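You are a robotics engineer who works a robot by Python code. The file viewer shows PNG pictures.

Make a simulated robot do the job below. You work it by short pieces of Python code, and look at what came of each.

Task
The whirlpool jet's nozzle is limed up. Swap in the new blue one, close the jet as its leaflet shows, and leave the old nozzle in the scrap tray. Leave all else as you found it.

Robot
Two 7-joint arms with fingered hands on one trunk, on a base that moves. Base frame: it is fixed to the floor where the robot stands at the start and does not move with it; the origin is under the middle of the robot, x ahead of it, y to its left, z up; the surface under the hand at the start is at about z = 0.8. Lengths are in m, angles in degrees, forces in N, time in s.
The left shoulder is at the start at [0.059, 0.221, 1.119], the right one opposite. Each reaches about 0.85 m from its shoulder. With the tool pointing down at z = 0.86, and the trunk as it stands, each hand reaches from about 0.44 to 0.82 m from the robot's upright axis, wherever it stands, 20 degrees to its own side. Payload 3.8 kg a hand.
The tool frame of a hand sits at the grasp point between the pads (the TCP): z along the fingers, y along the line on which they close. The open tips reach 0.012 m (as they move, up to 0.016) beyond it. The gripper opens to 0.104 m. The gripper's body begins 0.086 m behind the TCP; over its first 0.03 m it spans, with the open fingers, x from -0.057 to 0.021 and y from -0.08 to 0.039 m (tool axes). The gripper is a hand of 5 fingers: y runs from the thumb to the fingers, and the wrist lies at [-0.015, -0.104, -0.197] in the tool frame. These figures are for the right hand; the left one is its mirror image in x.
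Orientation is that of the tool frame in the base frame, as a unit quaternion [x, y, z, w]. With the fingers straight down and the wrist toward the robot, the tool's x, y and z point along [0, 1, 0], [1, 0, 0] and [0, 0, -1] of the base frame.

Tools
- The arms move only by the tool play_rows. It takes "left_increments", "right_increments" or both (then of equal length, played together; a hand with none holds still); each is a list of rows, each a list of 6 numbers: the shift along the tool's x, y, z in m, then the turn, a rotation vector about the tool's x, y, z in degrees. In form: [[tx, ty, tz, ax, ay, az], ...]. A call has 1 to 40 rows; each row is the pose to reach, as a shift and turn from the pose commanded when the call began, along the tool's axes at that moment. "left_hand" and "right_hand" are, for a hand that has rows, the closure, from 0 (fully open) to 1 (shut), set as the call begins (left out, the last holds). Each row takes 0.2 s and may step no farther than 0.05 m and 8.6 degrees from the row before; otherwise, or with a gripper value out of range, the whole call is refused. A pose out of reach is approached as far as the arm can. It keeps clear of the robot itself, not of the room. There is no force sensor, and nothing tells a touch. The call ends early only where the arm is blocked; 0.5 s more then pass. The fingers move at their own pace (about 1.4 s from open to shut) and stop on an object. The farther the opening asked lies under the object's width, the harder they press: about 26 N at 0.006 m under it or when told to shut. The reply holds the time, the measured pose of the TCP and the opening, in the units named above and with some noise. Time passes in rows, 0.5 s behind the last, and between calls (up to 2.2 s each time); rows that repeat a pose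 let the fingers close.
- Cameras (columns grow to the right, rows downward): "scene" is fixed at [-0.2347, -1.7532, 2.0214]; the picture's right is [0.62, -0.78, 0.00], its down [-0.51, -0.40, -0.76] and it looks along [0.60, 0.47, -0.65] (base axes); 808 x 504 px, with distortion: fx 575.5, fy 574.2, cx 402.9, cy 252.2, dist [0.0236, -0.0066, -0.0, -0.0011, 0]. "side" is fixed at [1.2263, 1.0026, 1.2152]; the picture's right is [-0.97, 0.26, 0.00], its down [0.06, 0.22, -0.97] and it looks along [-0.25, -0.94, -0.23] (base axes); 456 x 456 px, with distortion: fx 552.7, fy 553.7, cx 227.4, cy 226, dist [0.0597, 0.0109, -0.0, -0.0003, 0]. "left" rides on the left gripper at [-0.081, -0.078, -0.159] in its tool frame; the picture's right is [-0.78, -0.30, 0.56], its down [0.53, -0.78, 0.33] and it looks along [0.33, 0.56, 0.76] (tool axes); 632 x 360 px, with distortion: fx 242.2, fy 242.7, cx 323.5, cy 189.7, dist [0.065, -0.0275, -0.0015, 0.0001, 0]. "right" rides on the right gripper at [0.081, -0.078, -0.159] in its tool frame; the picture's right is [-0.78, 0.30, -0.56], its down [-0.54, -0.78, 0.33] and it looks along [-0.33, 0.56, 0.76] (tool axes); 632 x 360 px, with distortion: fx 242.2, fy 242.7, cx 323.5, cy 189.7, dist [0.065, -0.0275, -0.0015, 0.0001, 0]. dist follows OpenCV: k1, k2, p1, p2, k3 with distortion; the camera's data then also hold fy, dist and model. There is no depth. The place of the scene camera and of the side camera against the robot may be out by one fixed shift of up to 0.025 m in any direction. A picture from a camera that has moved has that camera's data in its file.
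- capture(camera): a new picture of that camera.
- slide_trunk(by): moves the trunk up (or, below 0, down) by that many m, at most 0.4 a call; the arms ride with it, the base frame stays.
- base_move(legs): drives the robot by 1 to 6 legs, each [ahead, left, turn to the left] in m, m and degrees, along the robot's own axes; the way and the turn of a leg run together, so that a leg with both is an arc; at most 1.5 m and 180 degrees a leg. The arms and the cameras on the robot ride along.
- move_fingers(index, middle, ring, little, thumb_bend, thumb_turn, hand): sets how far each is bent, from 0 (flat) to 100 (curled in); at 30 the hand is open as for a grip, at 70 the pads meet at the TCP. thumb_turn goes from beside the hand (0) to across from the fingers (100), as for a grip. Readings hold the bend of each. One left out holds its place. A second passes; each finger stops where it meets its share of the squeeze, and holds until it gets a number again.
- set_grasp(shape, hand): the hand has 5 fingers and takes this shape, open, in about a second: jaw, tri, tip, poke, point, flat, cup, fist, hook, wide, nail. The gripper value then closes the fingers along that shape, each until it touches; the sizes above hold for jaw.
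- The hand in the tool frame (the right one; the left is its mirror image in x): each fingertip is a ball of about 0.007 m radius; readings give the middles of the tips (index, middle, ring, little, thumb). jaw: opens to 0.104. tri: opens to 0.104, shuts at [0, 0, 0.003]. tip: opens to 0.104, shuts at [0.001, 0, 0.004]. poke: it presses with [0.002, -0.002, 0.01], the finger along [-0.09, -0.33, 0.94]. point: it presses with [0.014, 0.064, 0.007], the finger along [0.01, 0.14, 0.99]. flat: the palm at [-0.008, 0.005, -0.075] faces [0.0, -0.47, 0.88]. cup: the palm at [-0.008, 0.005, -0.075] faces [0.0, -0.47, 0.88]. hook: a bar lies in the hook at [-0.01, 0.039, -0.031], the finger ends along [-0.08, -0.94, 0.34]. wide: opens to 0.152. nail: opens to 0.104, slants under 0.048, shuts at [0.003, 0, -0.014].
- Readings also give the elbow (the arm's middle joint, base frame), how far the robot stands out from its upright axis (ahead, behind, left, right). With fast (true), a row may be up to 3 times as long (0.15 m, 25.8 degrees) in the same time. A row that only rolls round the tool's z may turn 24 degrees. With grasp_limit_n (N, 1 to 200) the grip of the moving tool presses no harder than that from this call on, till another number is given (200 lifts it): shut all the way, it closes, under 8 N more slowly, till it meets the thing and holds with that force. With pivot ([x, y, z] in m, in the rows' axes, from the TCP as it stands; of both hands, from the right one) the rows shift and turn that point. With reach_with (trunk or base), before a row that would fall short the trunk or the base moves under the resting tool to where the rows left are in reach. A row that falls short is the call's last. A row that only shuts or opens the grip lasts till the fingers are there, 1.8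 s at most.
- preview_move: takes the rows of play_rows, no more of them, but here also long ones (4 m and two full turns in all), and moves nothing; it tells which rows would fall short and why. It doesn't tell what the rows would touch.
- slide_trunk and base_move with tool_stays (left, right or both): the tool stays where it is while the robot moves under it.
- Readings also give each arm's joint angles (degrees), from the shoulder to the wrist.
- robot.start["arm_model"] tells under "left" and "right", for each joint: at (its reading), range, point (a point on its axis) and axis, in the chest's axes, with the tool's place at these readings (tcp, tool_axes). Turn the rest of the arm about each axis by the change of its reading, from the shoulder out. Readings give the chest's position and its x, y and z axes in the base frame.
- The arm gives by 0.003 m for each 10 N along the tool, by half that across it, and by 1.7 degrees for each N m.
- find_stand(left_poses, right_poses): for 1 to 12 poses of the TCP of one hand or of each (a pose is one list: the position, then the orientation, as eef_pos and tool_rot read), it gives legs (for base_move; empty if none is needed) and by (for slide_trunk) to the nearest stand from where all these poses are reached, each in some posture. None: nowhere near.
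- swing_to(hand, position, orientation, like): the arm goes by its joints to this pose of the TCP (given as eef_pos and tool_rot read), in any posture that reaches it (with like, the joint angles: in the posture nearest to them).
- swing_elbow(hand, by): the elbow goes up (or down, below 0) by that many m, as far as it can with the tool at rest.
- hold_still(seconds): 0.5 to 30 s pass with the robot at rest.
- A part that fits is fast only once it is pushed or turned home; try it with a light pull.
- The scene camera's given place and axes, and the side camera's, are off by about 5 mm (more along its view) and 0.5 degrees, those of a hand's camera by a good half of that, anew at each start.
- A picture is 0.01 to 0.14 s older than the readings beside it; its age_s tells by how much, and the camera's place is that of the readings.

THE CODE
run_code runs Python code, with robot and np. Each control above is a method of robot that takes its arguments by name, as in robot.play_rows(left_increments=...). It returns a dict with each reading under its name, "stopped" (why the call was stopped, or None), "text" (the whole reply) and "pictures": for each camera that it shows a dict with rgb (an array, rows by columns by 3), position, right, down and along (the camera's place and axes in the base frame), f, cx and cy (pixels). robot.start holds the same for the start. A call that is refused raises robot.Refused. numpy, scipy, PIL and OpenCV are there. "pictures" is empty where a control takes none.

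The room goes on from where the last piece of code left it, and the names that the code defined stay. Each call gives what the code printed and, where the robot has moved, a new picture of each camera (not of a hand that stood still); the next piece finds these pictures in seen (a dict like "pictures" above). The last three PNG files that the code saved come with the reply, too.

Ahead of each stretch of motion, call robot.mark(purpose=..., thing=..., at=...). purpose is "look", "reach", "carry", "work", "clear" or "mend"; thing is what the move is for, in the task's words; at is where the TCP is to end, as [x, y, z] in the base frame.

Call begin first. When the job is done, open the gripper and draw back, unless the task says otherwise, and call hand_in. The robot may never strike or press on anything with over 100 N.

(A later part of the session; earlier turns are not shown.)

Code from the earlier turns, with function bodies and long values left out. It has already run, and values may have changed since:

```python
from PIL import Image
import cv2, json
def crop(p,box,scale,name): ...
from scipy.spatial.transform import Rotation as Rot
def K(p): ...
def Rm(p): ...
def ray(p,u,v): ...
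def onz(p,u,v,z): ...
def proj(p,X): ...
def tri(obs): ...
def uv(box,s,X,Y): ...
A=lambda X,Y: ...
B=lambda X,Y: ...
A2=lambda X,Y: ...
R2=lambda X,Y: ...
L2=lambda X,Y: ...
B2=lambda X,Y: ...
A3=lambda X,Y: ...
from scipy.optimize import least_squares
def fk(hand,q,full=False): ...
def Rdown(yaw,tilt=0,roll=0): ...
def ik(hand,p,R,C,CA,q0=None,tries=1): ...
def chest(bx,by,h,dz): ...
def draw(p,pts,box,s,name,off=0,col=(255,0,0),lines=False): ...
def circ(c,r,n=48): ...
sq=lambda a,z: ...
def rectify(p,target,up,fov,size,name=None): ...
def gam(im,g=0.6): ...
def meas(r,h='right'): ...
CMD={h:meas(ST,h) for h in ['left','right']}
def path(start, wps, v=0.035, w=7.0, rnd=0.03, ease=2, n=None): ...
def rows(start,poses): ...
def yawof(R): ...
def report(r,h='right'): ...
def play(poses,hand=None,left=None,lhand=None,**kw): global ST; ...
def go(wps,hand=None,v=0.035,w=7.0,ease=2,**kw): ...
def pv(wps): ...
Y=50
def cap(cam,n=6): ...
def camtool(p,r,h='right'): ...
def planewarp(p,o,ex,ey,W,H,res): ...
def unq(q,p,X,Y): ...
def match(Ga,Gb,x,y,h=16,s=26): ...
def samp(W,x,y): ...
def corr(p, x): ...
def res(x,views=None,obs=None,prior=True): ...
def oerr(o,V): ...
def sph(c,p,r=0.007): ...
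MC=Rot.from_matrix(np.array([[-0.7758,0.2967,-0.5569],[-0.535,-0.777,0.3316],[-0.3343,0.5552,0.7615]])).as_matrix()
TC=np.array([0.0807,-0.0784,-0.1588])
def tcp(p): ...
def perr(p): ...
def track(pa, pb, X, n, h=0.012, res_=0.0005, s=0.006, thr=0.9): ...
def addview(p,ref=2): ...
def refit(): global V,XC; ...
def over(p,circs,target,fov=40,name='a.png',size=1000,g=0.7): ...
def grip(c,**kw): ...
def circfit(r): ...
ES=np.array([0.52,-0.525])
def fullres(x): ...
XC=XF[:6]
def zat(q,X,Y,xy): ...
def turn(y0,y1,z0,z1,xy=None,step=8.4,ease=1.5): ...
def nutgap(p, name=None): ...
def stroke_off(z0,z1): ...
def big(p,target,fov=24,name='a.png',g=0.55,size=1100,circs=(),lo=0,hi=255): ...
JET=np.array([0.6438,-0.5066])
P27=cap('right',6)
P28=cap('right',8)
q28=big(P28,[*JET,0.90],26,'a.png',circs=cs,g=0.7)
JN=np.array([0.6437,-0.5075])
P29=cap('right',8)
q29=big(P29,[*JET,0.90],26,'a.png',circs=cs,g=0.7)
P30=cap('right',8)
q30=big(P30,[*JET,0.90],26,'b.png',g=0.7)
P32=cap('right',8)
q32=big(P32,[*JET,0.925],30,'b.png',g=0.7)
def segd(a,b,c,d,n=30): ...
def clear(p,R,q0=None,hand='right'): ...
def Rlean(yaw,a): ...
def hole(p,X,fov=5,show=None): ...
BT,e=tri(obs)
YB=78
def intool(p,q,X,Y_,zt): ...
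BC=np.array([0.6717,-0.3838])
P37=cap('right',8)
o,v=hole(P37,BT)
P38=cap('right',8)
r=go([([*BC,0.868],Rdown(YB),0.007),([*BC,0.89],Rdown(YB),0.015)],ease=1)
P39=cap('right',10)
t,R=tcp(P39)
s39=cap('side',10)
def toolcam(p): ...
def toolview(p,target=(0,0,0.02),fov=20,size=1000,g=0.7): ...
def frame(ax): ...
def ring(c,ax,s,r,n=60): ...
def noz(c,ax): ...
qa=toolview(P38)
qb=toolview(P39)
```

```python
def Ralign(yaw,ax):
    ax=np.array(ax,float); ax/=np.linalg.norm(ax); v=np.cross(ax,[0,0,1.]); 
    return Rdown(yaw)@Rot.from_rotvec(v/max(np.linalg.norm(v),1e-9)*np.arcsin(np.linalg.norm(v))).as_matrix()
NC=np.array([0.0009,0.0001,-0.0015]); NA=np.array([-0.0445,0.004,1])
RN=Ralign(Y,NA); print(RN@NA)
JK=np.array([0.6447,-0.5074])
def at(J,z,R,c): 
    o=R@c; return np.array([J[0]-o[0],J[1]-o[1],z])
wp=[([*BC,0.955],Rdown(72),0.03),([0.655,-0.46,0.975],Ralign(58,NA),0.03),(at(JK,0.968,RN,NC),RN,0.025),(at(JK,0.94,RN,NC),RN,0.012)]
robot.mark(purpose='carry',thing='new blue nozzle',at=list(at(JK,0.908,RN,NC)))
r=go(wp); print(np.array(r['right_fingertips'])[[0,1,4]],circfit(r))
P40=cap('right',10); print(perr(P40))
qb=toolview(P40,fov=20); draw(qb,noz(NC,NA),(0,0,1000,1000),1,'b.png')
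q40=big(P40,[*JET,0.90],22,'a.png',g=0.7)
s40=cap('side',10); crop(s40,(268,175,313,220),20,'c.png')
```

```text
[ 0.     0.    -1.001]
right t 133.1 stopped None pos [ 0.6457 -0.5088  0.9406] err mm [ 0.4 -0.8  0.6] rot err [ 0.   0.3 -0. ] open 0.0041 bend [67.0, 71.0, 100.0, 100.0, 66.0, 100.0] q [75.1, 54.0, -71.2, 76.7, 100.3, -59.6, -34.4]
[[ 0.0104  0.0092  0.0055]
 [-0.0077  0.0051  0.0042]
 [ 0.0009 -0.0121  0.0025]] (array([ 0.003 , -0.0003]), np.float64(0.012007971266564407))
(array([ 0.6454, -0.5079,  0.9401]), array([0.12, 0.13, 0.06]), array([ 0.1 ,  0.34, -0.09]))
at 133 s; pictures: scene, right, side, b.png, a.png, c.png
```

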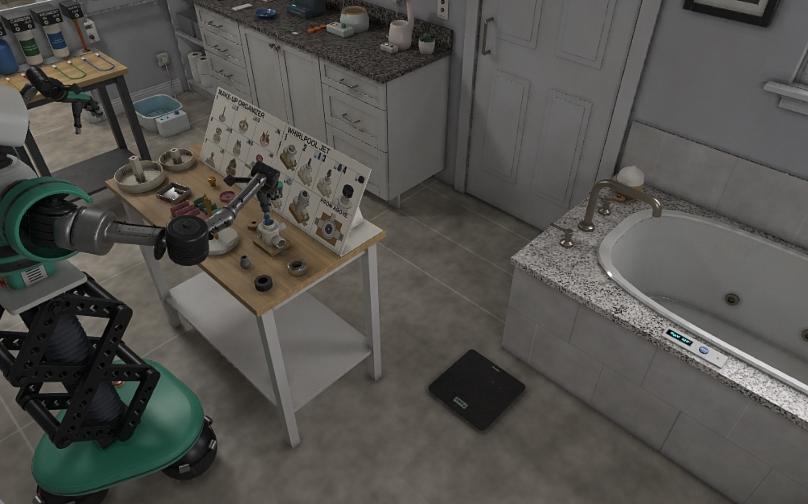

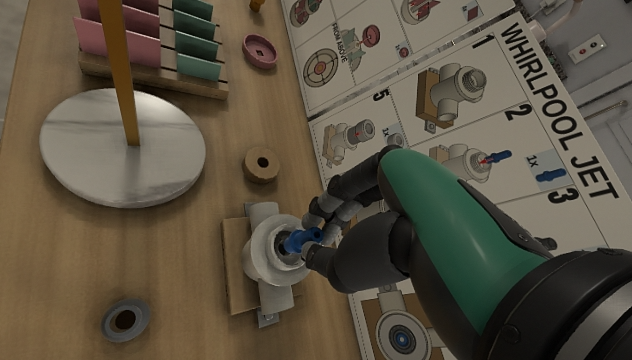

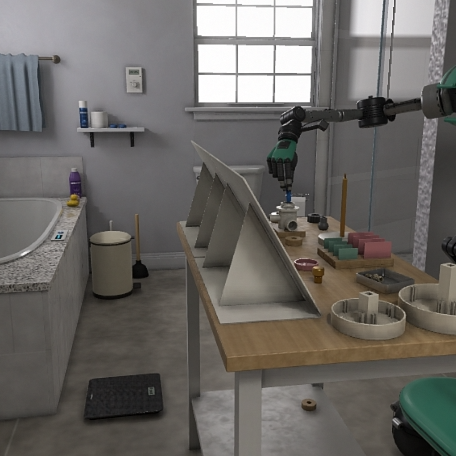

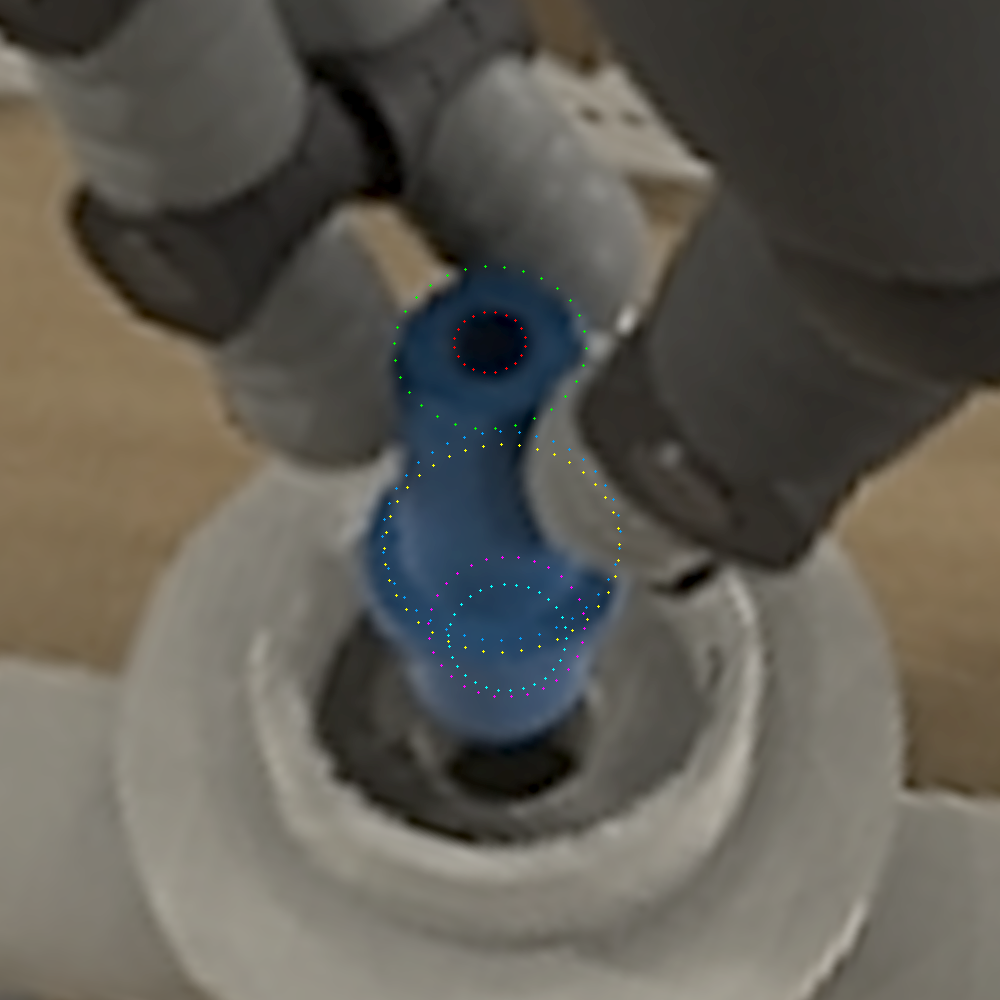

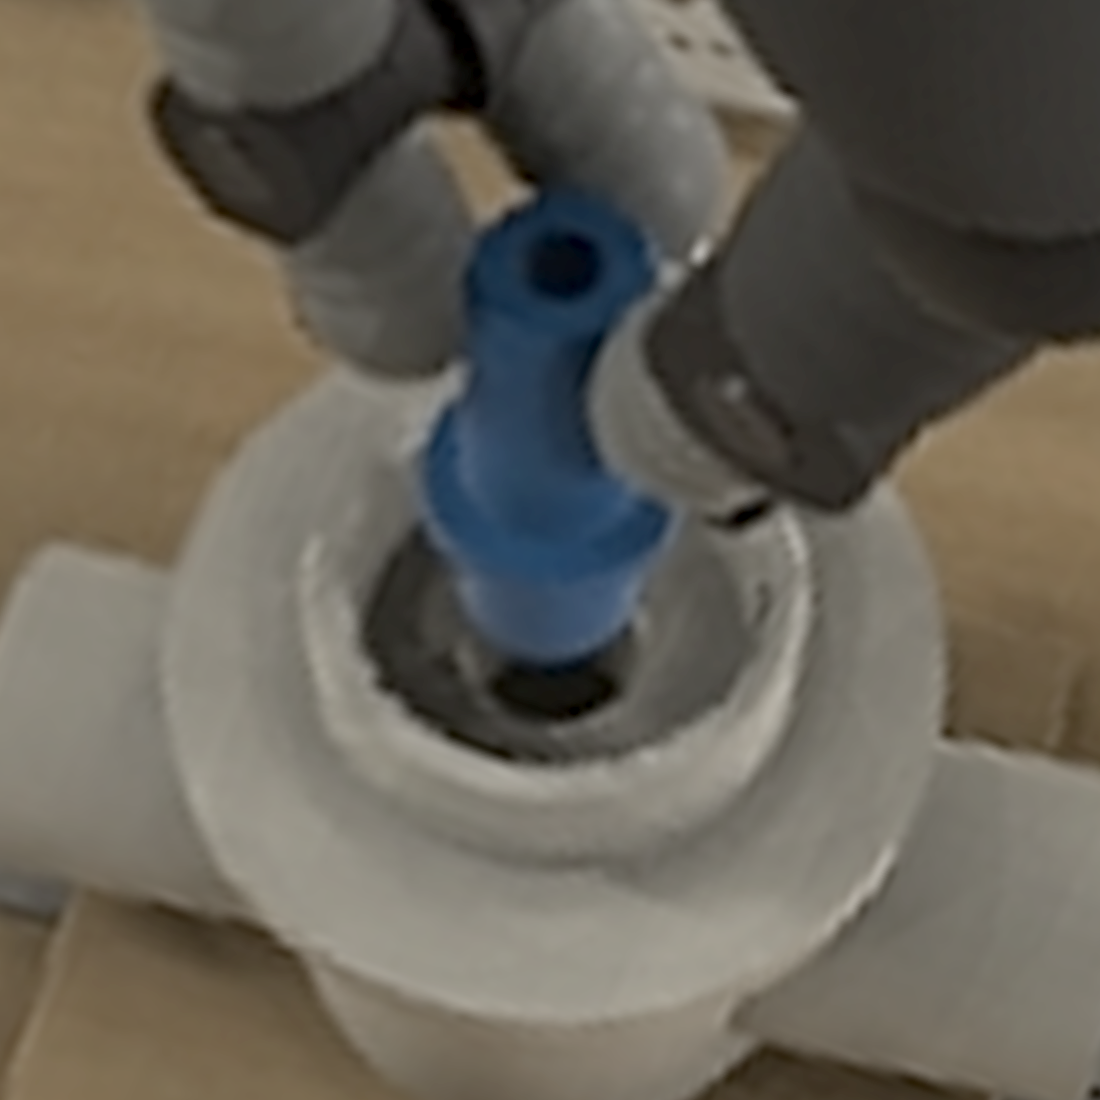

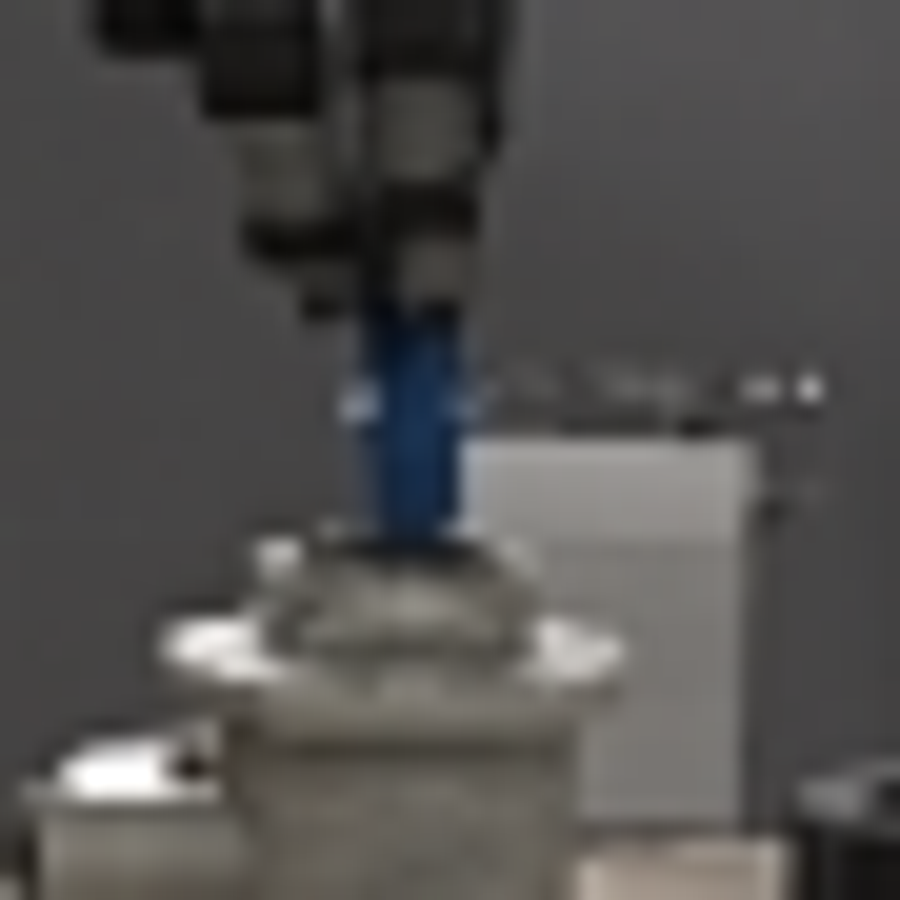

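```python
from scipy.ndimage import map_coordinates, gaussian_filter
def fitcirc(p,c,r,arcs,mode='abs',search=14,fix_r=True,size=1000,fov=30,show=None,sig=2.0,chan=None):
    # horizontal circle; arcs in degrees, 0 = side nearest the camera, + = picture right
    q=rectify(corr(p,XC),c,[0,0,1],fov,size); im=q['rgb'].astype(float)
    g=gaussian_filter(im.mean(2) if chan is None else chan(im),sig)
    n=q['position'][:2]-np.array(c[:2]); a0=np.arctan2(n[1],n[0]); th=a0+np.radians(np.concatenate([np.arange(a,b,3.) for a,b in arcs]))
    c=np.array(c,float); pts=None
    for it in range(2):
        U=lambda c,r:proj(q,np.c_[c[0]+r*np.cos(th),c[1]+r*np.sin(th),np.full(len(th),c[2])])
        u=U(c,r); nn=U(c,r+0.001)-u; nn/=np.linalg.norm(nn,axis=1)[:,None]
        s=np.arange(-search,search+.1,0.5); Pp=u[:,None]+nn[:,None]*s[None,:,None]
        pr_=map_coordinates(g,[Pp[...,1],Pp[...,0]],order=1); d=np.gradient(pr_,axis=1)
        d=np.abs(d) if mode=='abs' else (d if mode=='+' else -d)
        pts=u+nn*s[d.argmax(1)][:,None]
        W=np.array([onz(q,*x,c[2])[:2] for x in pts])
        f=least_squares(lambda x:(np.linalg.norm(W-x[:2],axis=1)-(r if fix_r else x[2]))*1000,[c[0],c[1],r],loss='soft_l1',f_scale=0.2,x_scale=0.001)
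        c[:2]=f.x[:2]; r=r if fix_r else f.x[2]
    if show:
        v=gam(q['rgb'],0.7)
        for x in pts: cv2.circle(v,(int(x[0]),int(x[1])),2,(0,255,0),-1)
        for x in proj(q,circ(c,r,90)): cv2.circle(v,(int(x[0]),int(x[1])),1,(255,0,0),-1)
        Image.fromarray(v).save(show)
    return c,r,np.median(np.abs(f.fun))
def flange(p,show=None,arcs=((-125,-75),(-45,45),(85,105)),**k): return fitcirc(p,[0.645,-0.5075,0.882],0.0338,arcs,mode='-',search=16,show=show,**k)
for nm,p in [('28',P28),('29',P29),('32',P32),('40',P40)]: print(nm,flange(p,show='a.png' if nm=='40' else ('b.png' if nm=='28' else None)))
print('old top 28',onz(q28,566,478,0.910),'29',onz(q29,547,464,0.910))
t,R=tcp(P40); print('blue top',onz(q40,563,263,t[2]+0.0015))
```

```text
28 (array([ 0.6446, -0.5074,  0.882 ]), 0.0338, np.float64(0.19636057705009133))
29 (array([ 0.6451, -0.5058,  0.882 ]), 0.0338, np.float64(0.25599258690896937))
32 (array([ 0.6446, -0.5072,  0.882 ]), 0.0338, np.float64(0.14502850663779612))
40 (array([ 0.6439, -0.507 ,  0.882 ]), 0.0338, np.float64(0.21953956501086572))
old top 28 [ 0.6453 -0.5079  0.91  ] 29 [ 0.6455 -0.5062  0.91  ]
blue top [ 0.6448 -0.5074  0.9416]
at 133 s; pictures: b.png, a.png
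```

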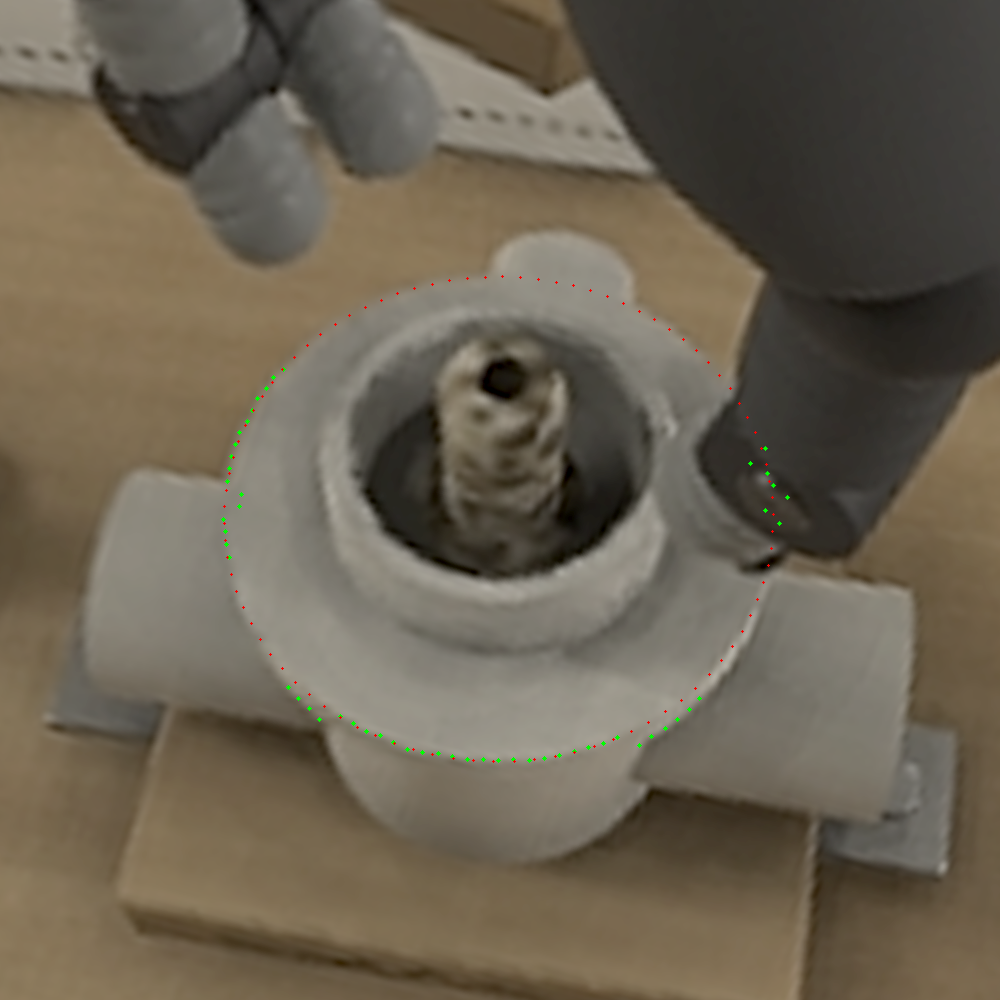

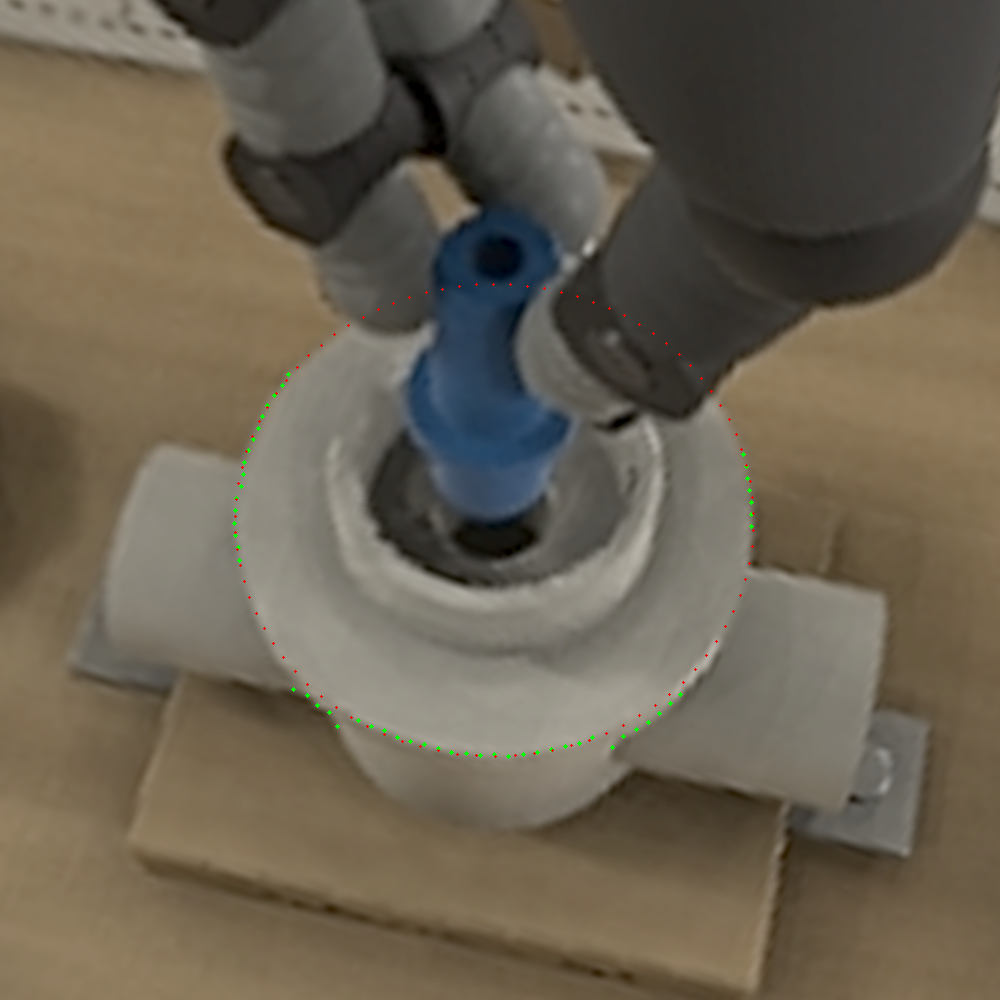

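```python
NA=np.array([-0.008,0.0,1]); RN=Ralign(Y,NA); JK=np.array([0.6444,-0.5070])
r=go([(at(JK,0.935,RN,NC),RN,0.004),(at(JK,0.9305,RN,NC),RN,0.004)],ease=1); print(np.array(r['right_fingertips'])[[0,1,4]])
P41=cap('right',10); print(perr(P41)); print(flange(P41))
qb=toolview(P41,fov=20); draw(qb,noz(NC,NA),(0,0,1000,1000),1,'b.png')
q41=big(P41,[*JET,0.90],22,'a.png',g=0.7)
s41=cap('side',10); crop(s41,(268,175,313,220),20,'c.png')
t,R=tcp(P41); print('blue top',t+R@NC)
```

```text
right t 134.2 stopped None pos [ 0.6483 -0.5074  0.9312] err mm [3.3 0.2 0.7] rot err [-0.1  0.2  0. ] open 0.0041 bend [67.0, 71.0, 100.0, 100.0, 66.0, 100.0] q [73.9, 54.7, -71.6, 78.6, 98.2, -56.8, -34.0]
[[ 0.0104  0.0092  0.0055]
 [-0.0077  0.0051  0.0042]
 [ 0.0009 -0.0121  0.0025]]
(array([ 0.6462, -0.5074,  0.9311]), array([1.2 , 0.23, 0.59]), array([ 0.14,  0.05, -0.05]))
(array([ 0.6447, -0.5065,  0.882 ]), 0.0338, np.float64(0.11462851840618113))
blue top [ 0.6456 -0.5068  0.9326]
at 134 s; pictures: scene, right, side, b.png, a.png, c.png
```

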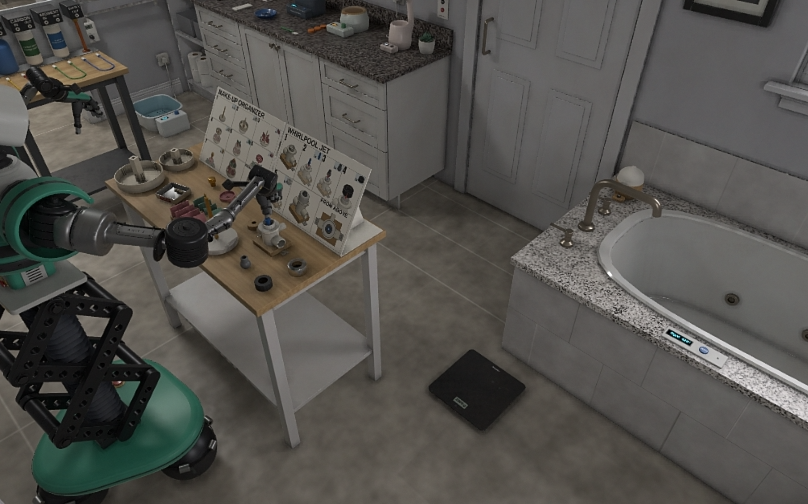

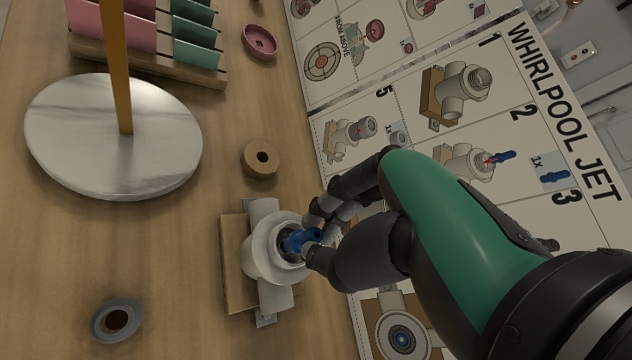

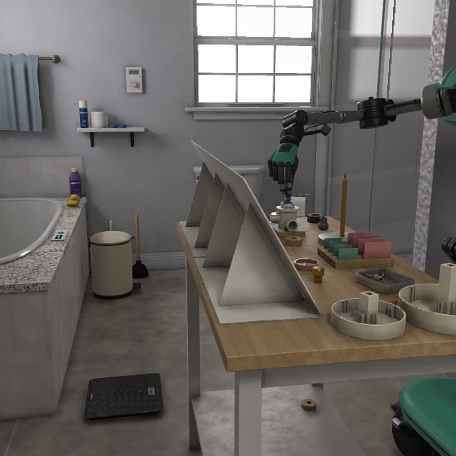

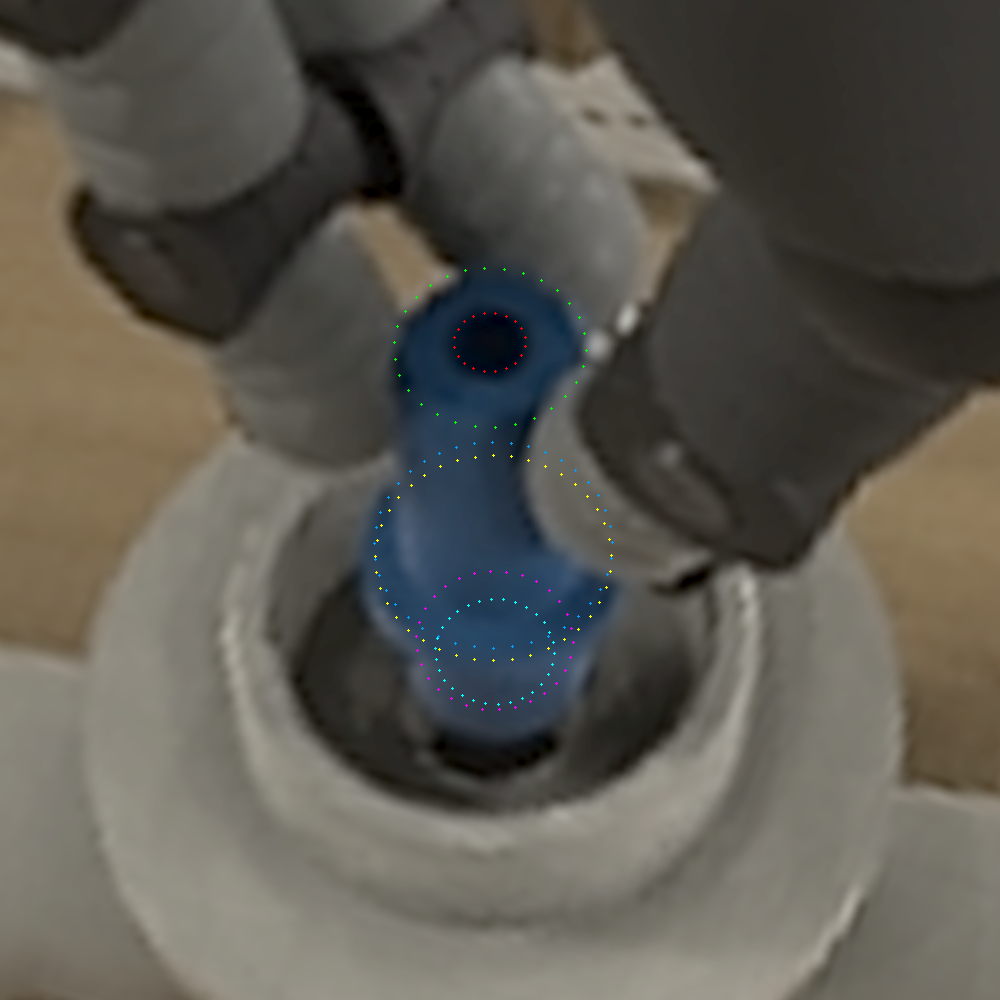

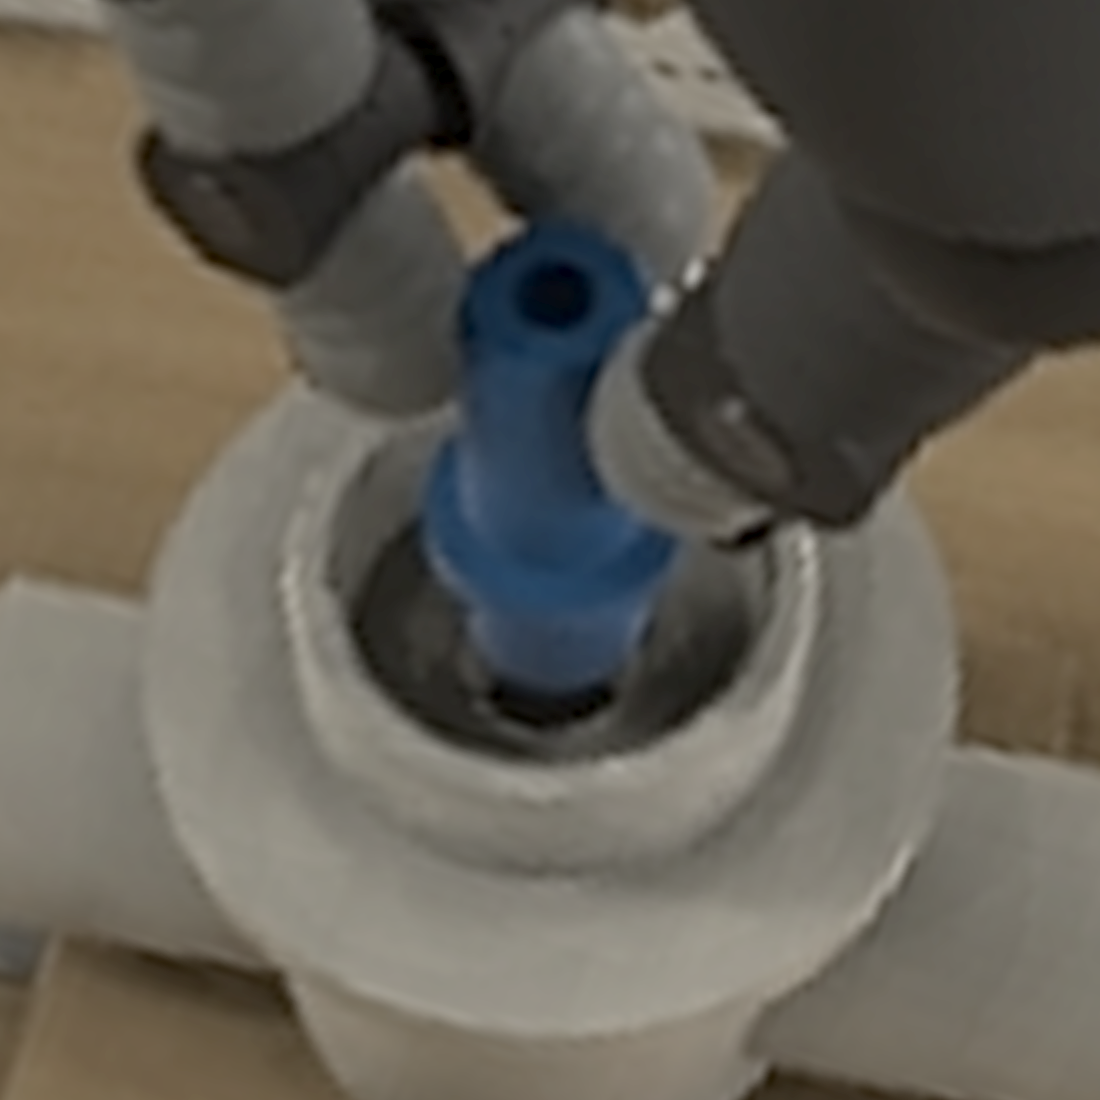

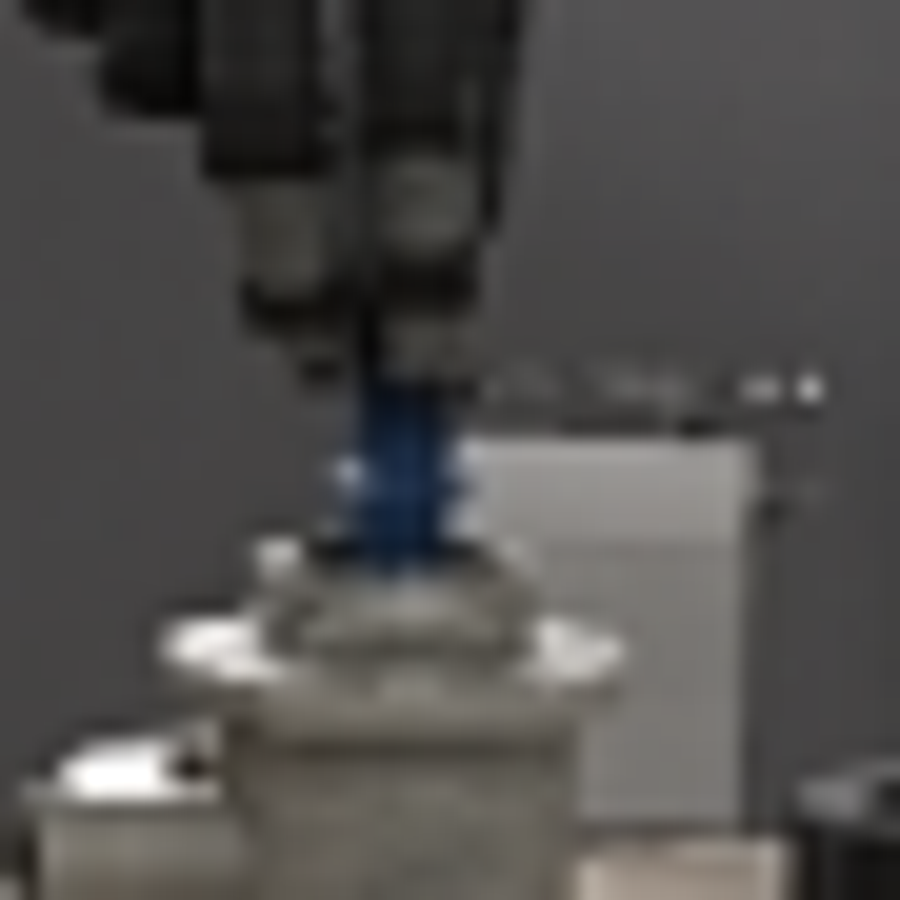

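```python
JK=np.array([0.6441,-0.5064])
robot.mark(purpose='work',thing='new blue nozzle',at=list(at(JK,0.9075,RN,NC)))
r=go([(at(JK,0.927,RN,NC),RN,0.003),(at(JK,0.917,RN,NC),RN,0.003)],ease=1); print(np.array(r['right_fingertips'])[[0,1,4]])
P42=cap('right',10); print(perr(P42)); print(flange(P42))
qb=toolview(P42,fov=20); draw(qb,noz(NC,NA),(0,0,1000,1000),1,'b.png')
crop(cap('side',10),(268,175,313,220),20,'c.png')
```

```text
right t 135.7 stopped None pos [ 0.6473 -0.5076  0.917 ] err mm [ 2.6 -0.6 -0. ] rot err [-0.1  0.2  0. ] open 0.0041 bend [67.0, 71.0, 100.0, 100.0, 66.0, 100.0] q [72.6, 54.3, -71.8, 78.0, 97.9, -55.5, -34.6]
[[ 0.0104  0.0092  0.0055]
 [-0.0077  0.0051  0.0042]
 [ 0.0009 -0.0121  0.0025]]
(array([ 0.6462, -0.5066,  0.9176]), array([1.45, 0.4 , 0.55]), array([-0.04,  0.1 , -0.07]))
(array([ 0.6444, -0.507 ,  0.882 ]), 0.0338, np.float64(0.12239908692101772))
at 136 s; pictures: scene, right, side, b.png, c.png
```

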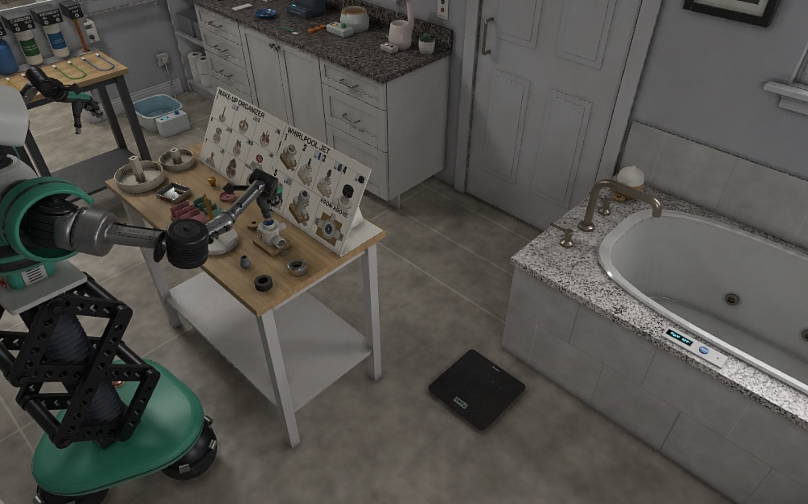

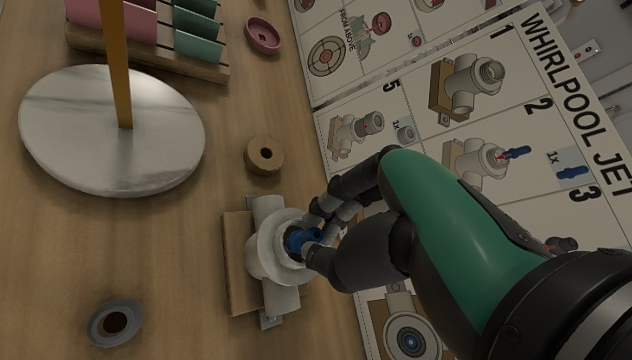

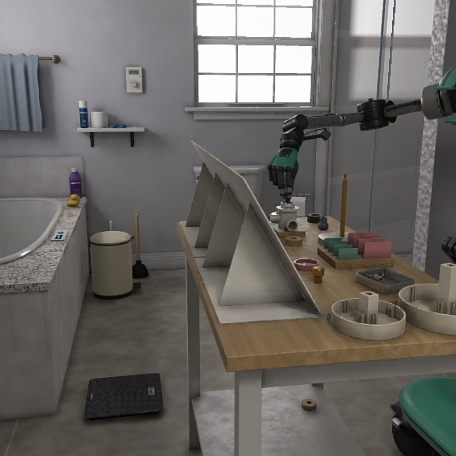

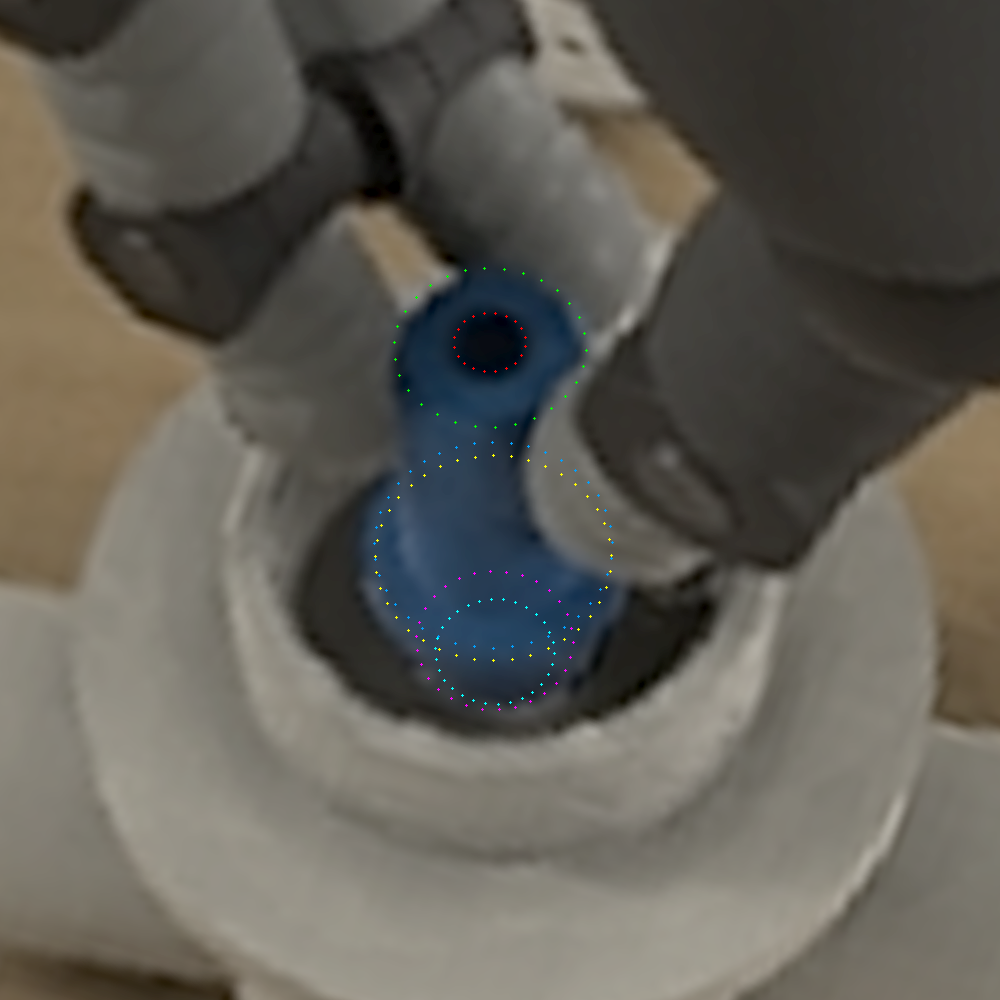

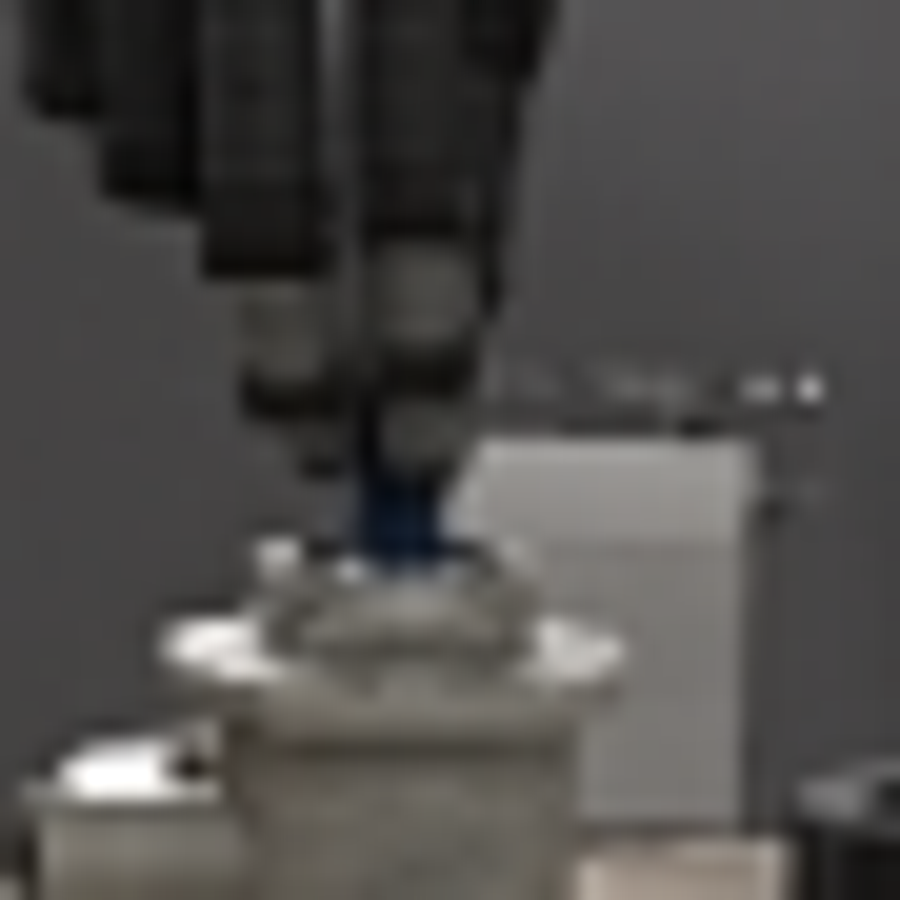

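```python
JK=np.array([0.6437,-0.5071])
r=go([(at(JK,0.9055,RN,NC),RN,0.003)],ease=1); print(np.array(r['right_fingertips'])[[0,1,4]])
P43=cap('right',10); print(perr(P43)); print(flange(P43))
qb=toolview(P43,fov=20); draw(qb,noz(NC,NA),(0,0,1000,1000),1,'b.png')
crop(cap('side',10),(268,175,313,220),20,'c.png')
```

```text
right t 137.1 stopped None pos [ 0.6458 -0.5068  0.9075] err mm [1.5 0.9 2. ] rot err [0.  0.1 0. ] open 0.0047 bend [67.0, 71.0, 100.0, 100.0, 66.0, 100.0] q [72.7, 54.0, -73.7, 77.2, 99.0, -53.7, -35.7]
[[ 0.0087  0.0101  0.004 ]
 [-0.0088  0.0048  0.0039]
 [ 0.0013 -0.0116  0.0015]]
(array([ 0.6452, -0.5073,  0.9076]), array([0.9 , 0.48, 2.06]), array([ 0.15,  0.01, -0.1 ]))
(array([ 0.6438, -0.5075,  0.882 ]), 0.0338, np.float64(0.10064539847494045))
at 137 s; pictures: scene, right, side, b.png, c.png
```

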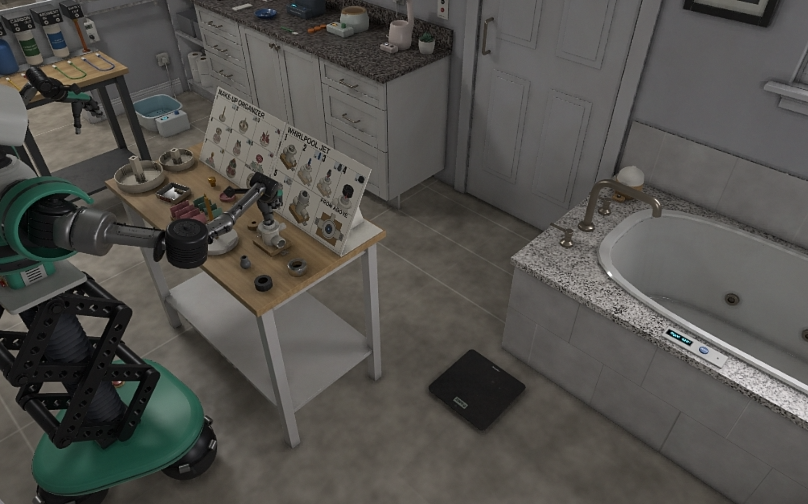

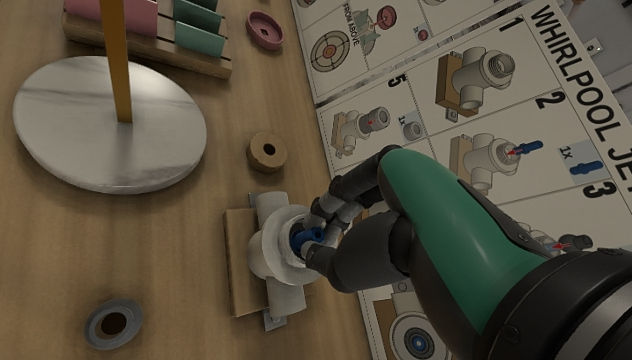

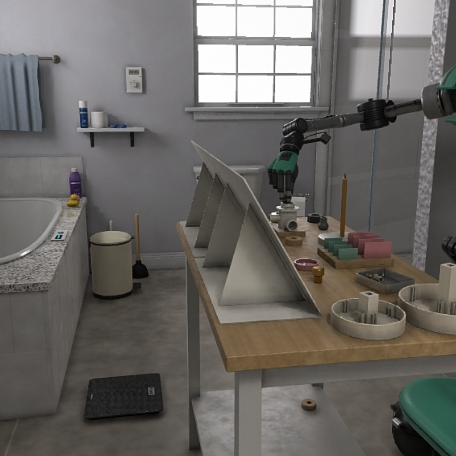

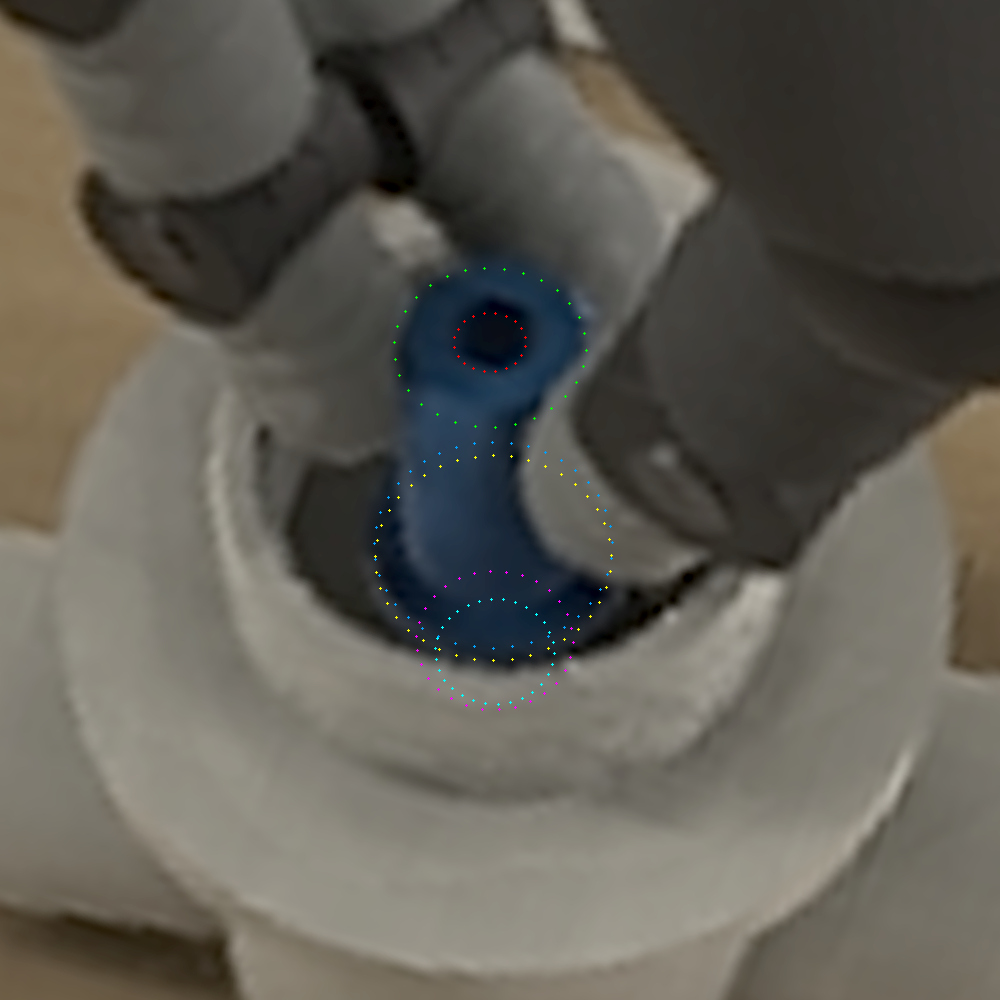

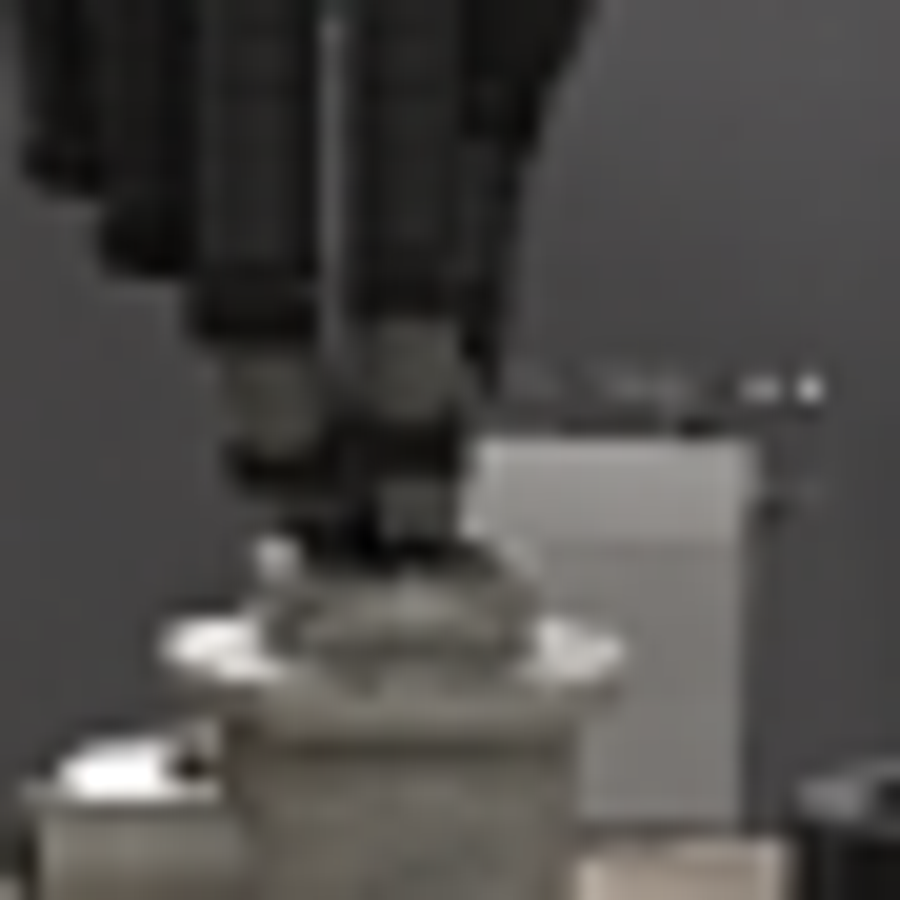

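```python
robot.mark(purpose='clear',thing='new blue nozzle',at=[*JN,0.95])
p0=CMD['right'][0]
r=play([(p0+[0,0,0.0015],RN),(p0+[0,0,0.0025],RN),(p0+[0,0,0.003],RN)],hand=0.58)
P44=cap('right',10); print(perr(P44)); print(flange(P44))
q44=big(P44,[*JET,0.90],26,'a.png',g=0.7)
robot.mark(purpose='reach',thing='eyeball of the whirlpool jet',at=[*ES,0.8345])
EC=np.array([0.5198,-0.5250])
wp=[([*JN,0.95],Rdown(Y),0.02),([0.56,-0.52,0.95],Rdown(Y),0.035),([*EC,0.895],Rdown(Y),0.03),([*EC,0.855],Rdown(Y),0.02),([*EC,0.835],Rdown(Y),0.012)]
r=go(wp)
P45=cap('right',10); print(perr(P45))
cs=[circ([*JET,0.910],0.007),circ([*JET,0.882],0.034),circ([*JET,0.896],0.0195)]
qa=big(P45,[*JET,0.905],14,'x.png',g=0.7,size=600); qb=big(P27,[*JET,0.905],14,'x.png',g=0.7,size=600)
ta=toolview(P45,(0,0,0.008),26,600); tb=toolview(P27,(0,0,0.008),26,600)
Image.fromarray(np.vstack([np.hstack([qa['rgb'],qb['rgb']]),np.hstack([ta['rgb'],tb['rgb']])])).save('b.png')
import os; os.remove('x.png')
crop(cap('side',10),(268,175,313,220),20,'c.png')
```

```text
right t 138.2 stopped None pos [ 0.646  -0.5089  0.9082] err mm [ 1.7 -1.2 -0.3] rot err [-0.1  0.2  0. ] open 0.0343 bend [56.0, 57.0, 100.0, 100.0, 55.0, 100.0] q [72.7, 54.3, -73.6, 77.5, 98.9, -53.9, -35.5]
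(array([ 0.6456, -0.5083,  0.9097]), array([ 1.24, -0.58,  1.16]), array([ 0.01,  0.11, -0.07]))
(array([ 0.6454, -0.5074,  0.882 ]), 0.0338, np.float64(0.17975192345402388))
right t 141.4 stopped None pos [ 0.5205 -0.526   0.8358] err mm [ 0.7 -1.   0.8] rot err [0.  0.1 0. ] open 0.0447 bend [53.0, 53.0, 95.0, 96.0, 52.0, 100.0] q [60.6, 74.2, -79.3, 103.2, 95.0, -36.9, -31.5]
(array([ 0.5206, -0.5251,  0.8345]), array([ 0.79, -0.11, -0.47]), array([-0.01,  0.09, -0.09]))
at 141 s; pictures: scene, right, side, a.png, b.png, c.png
```

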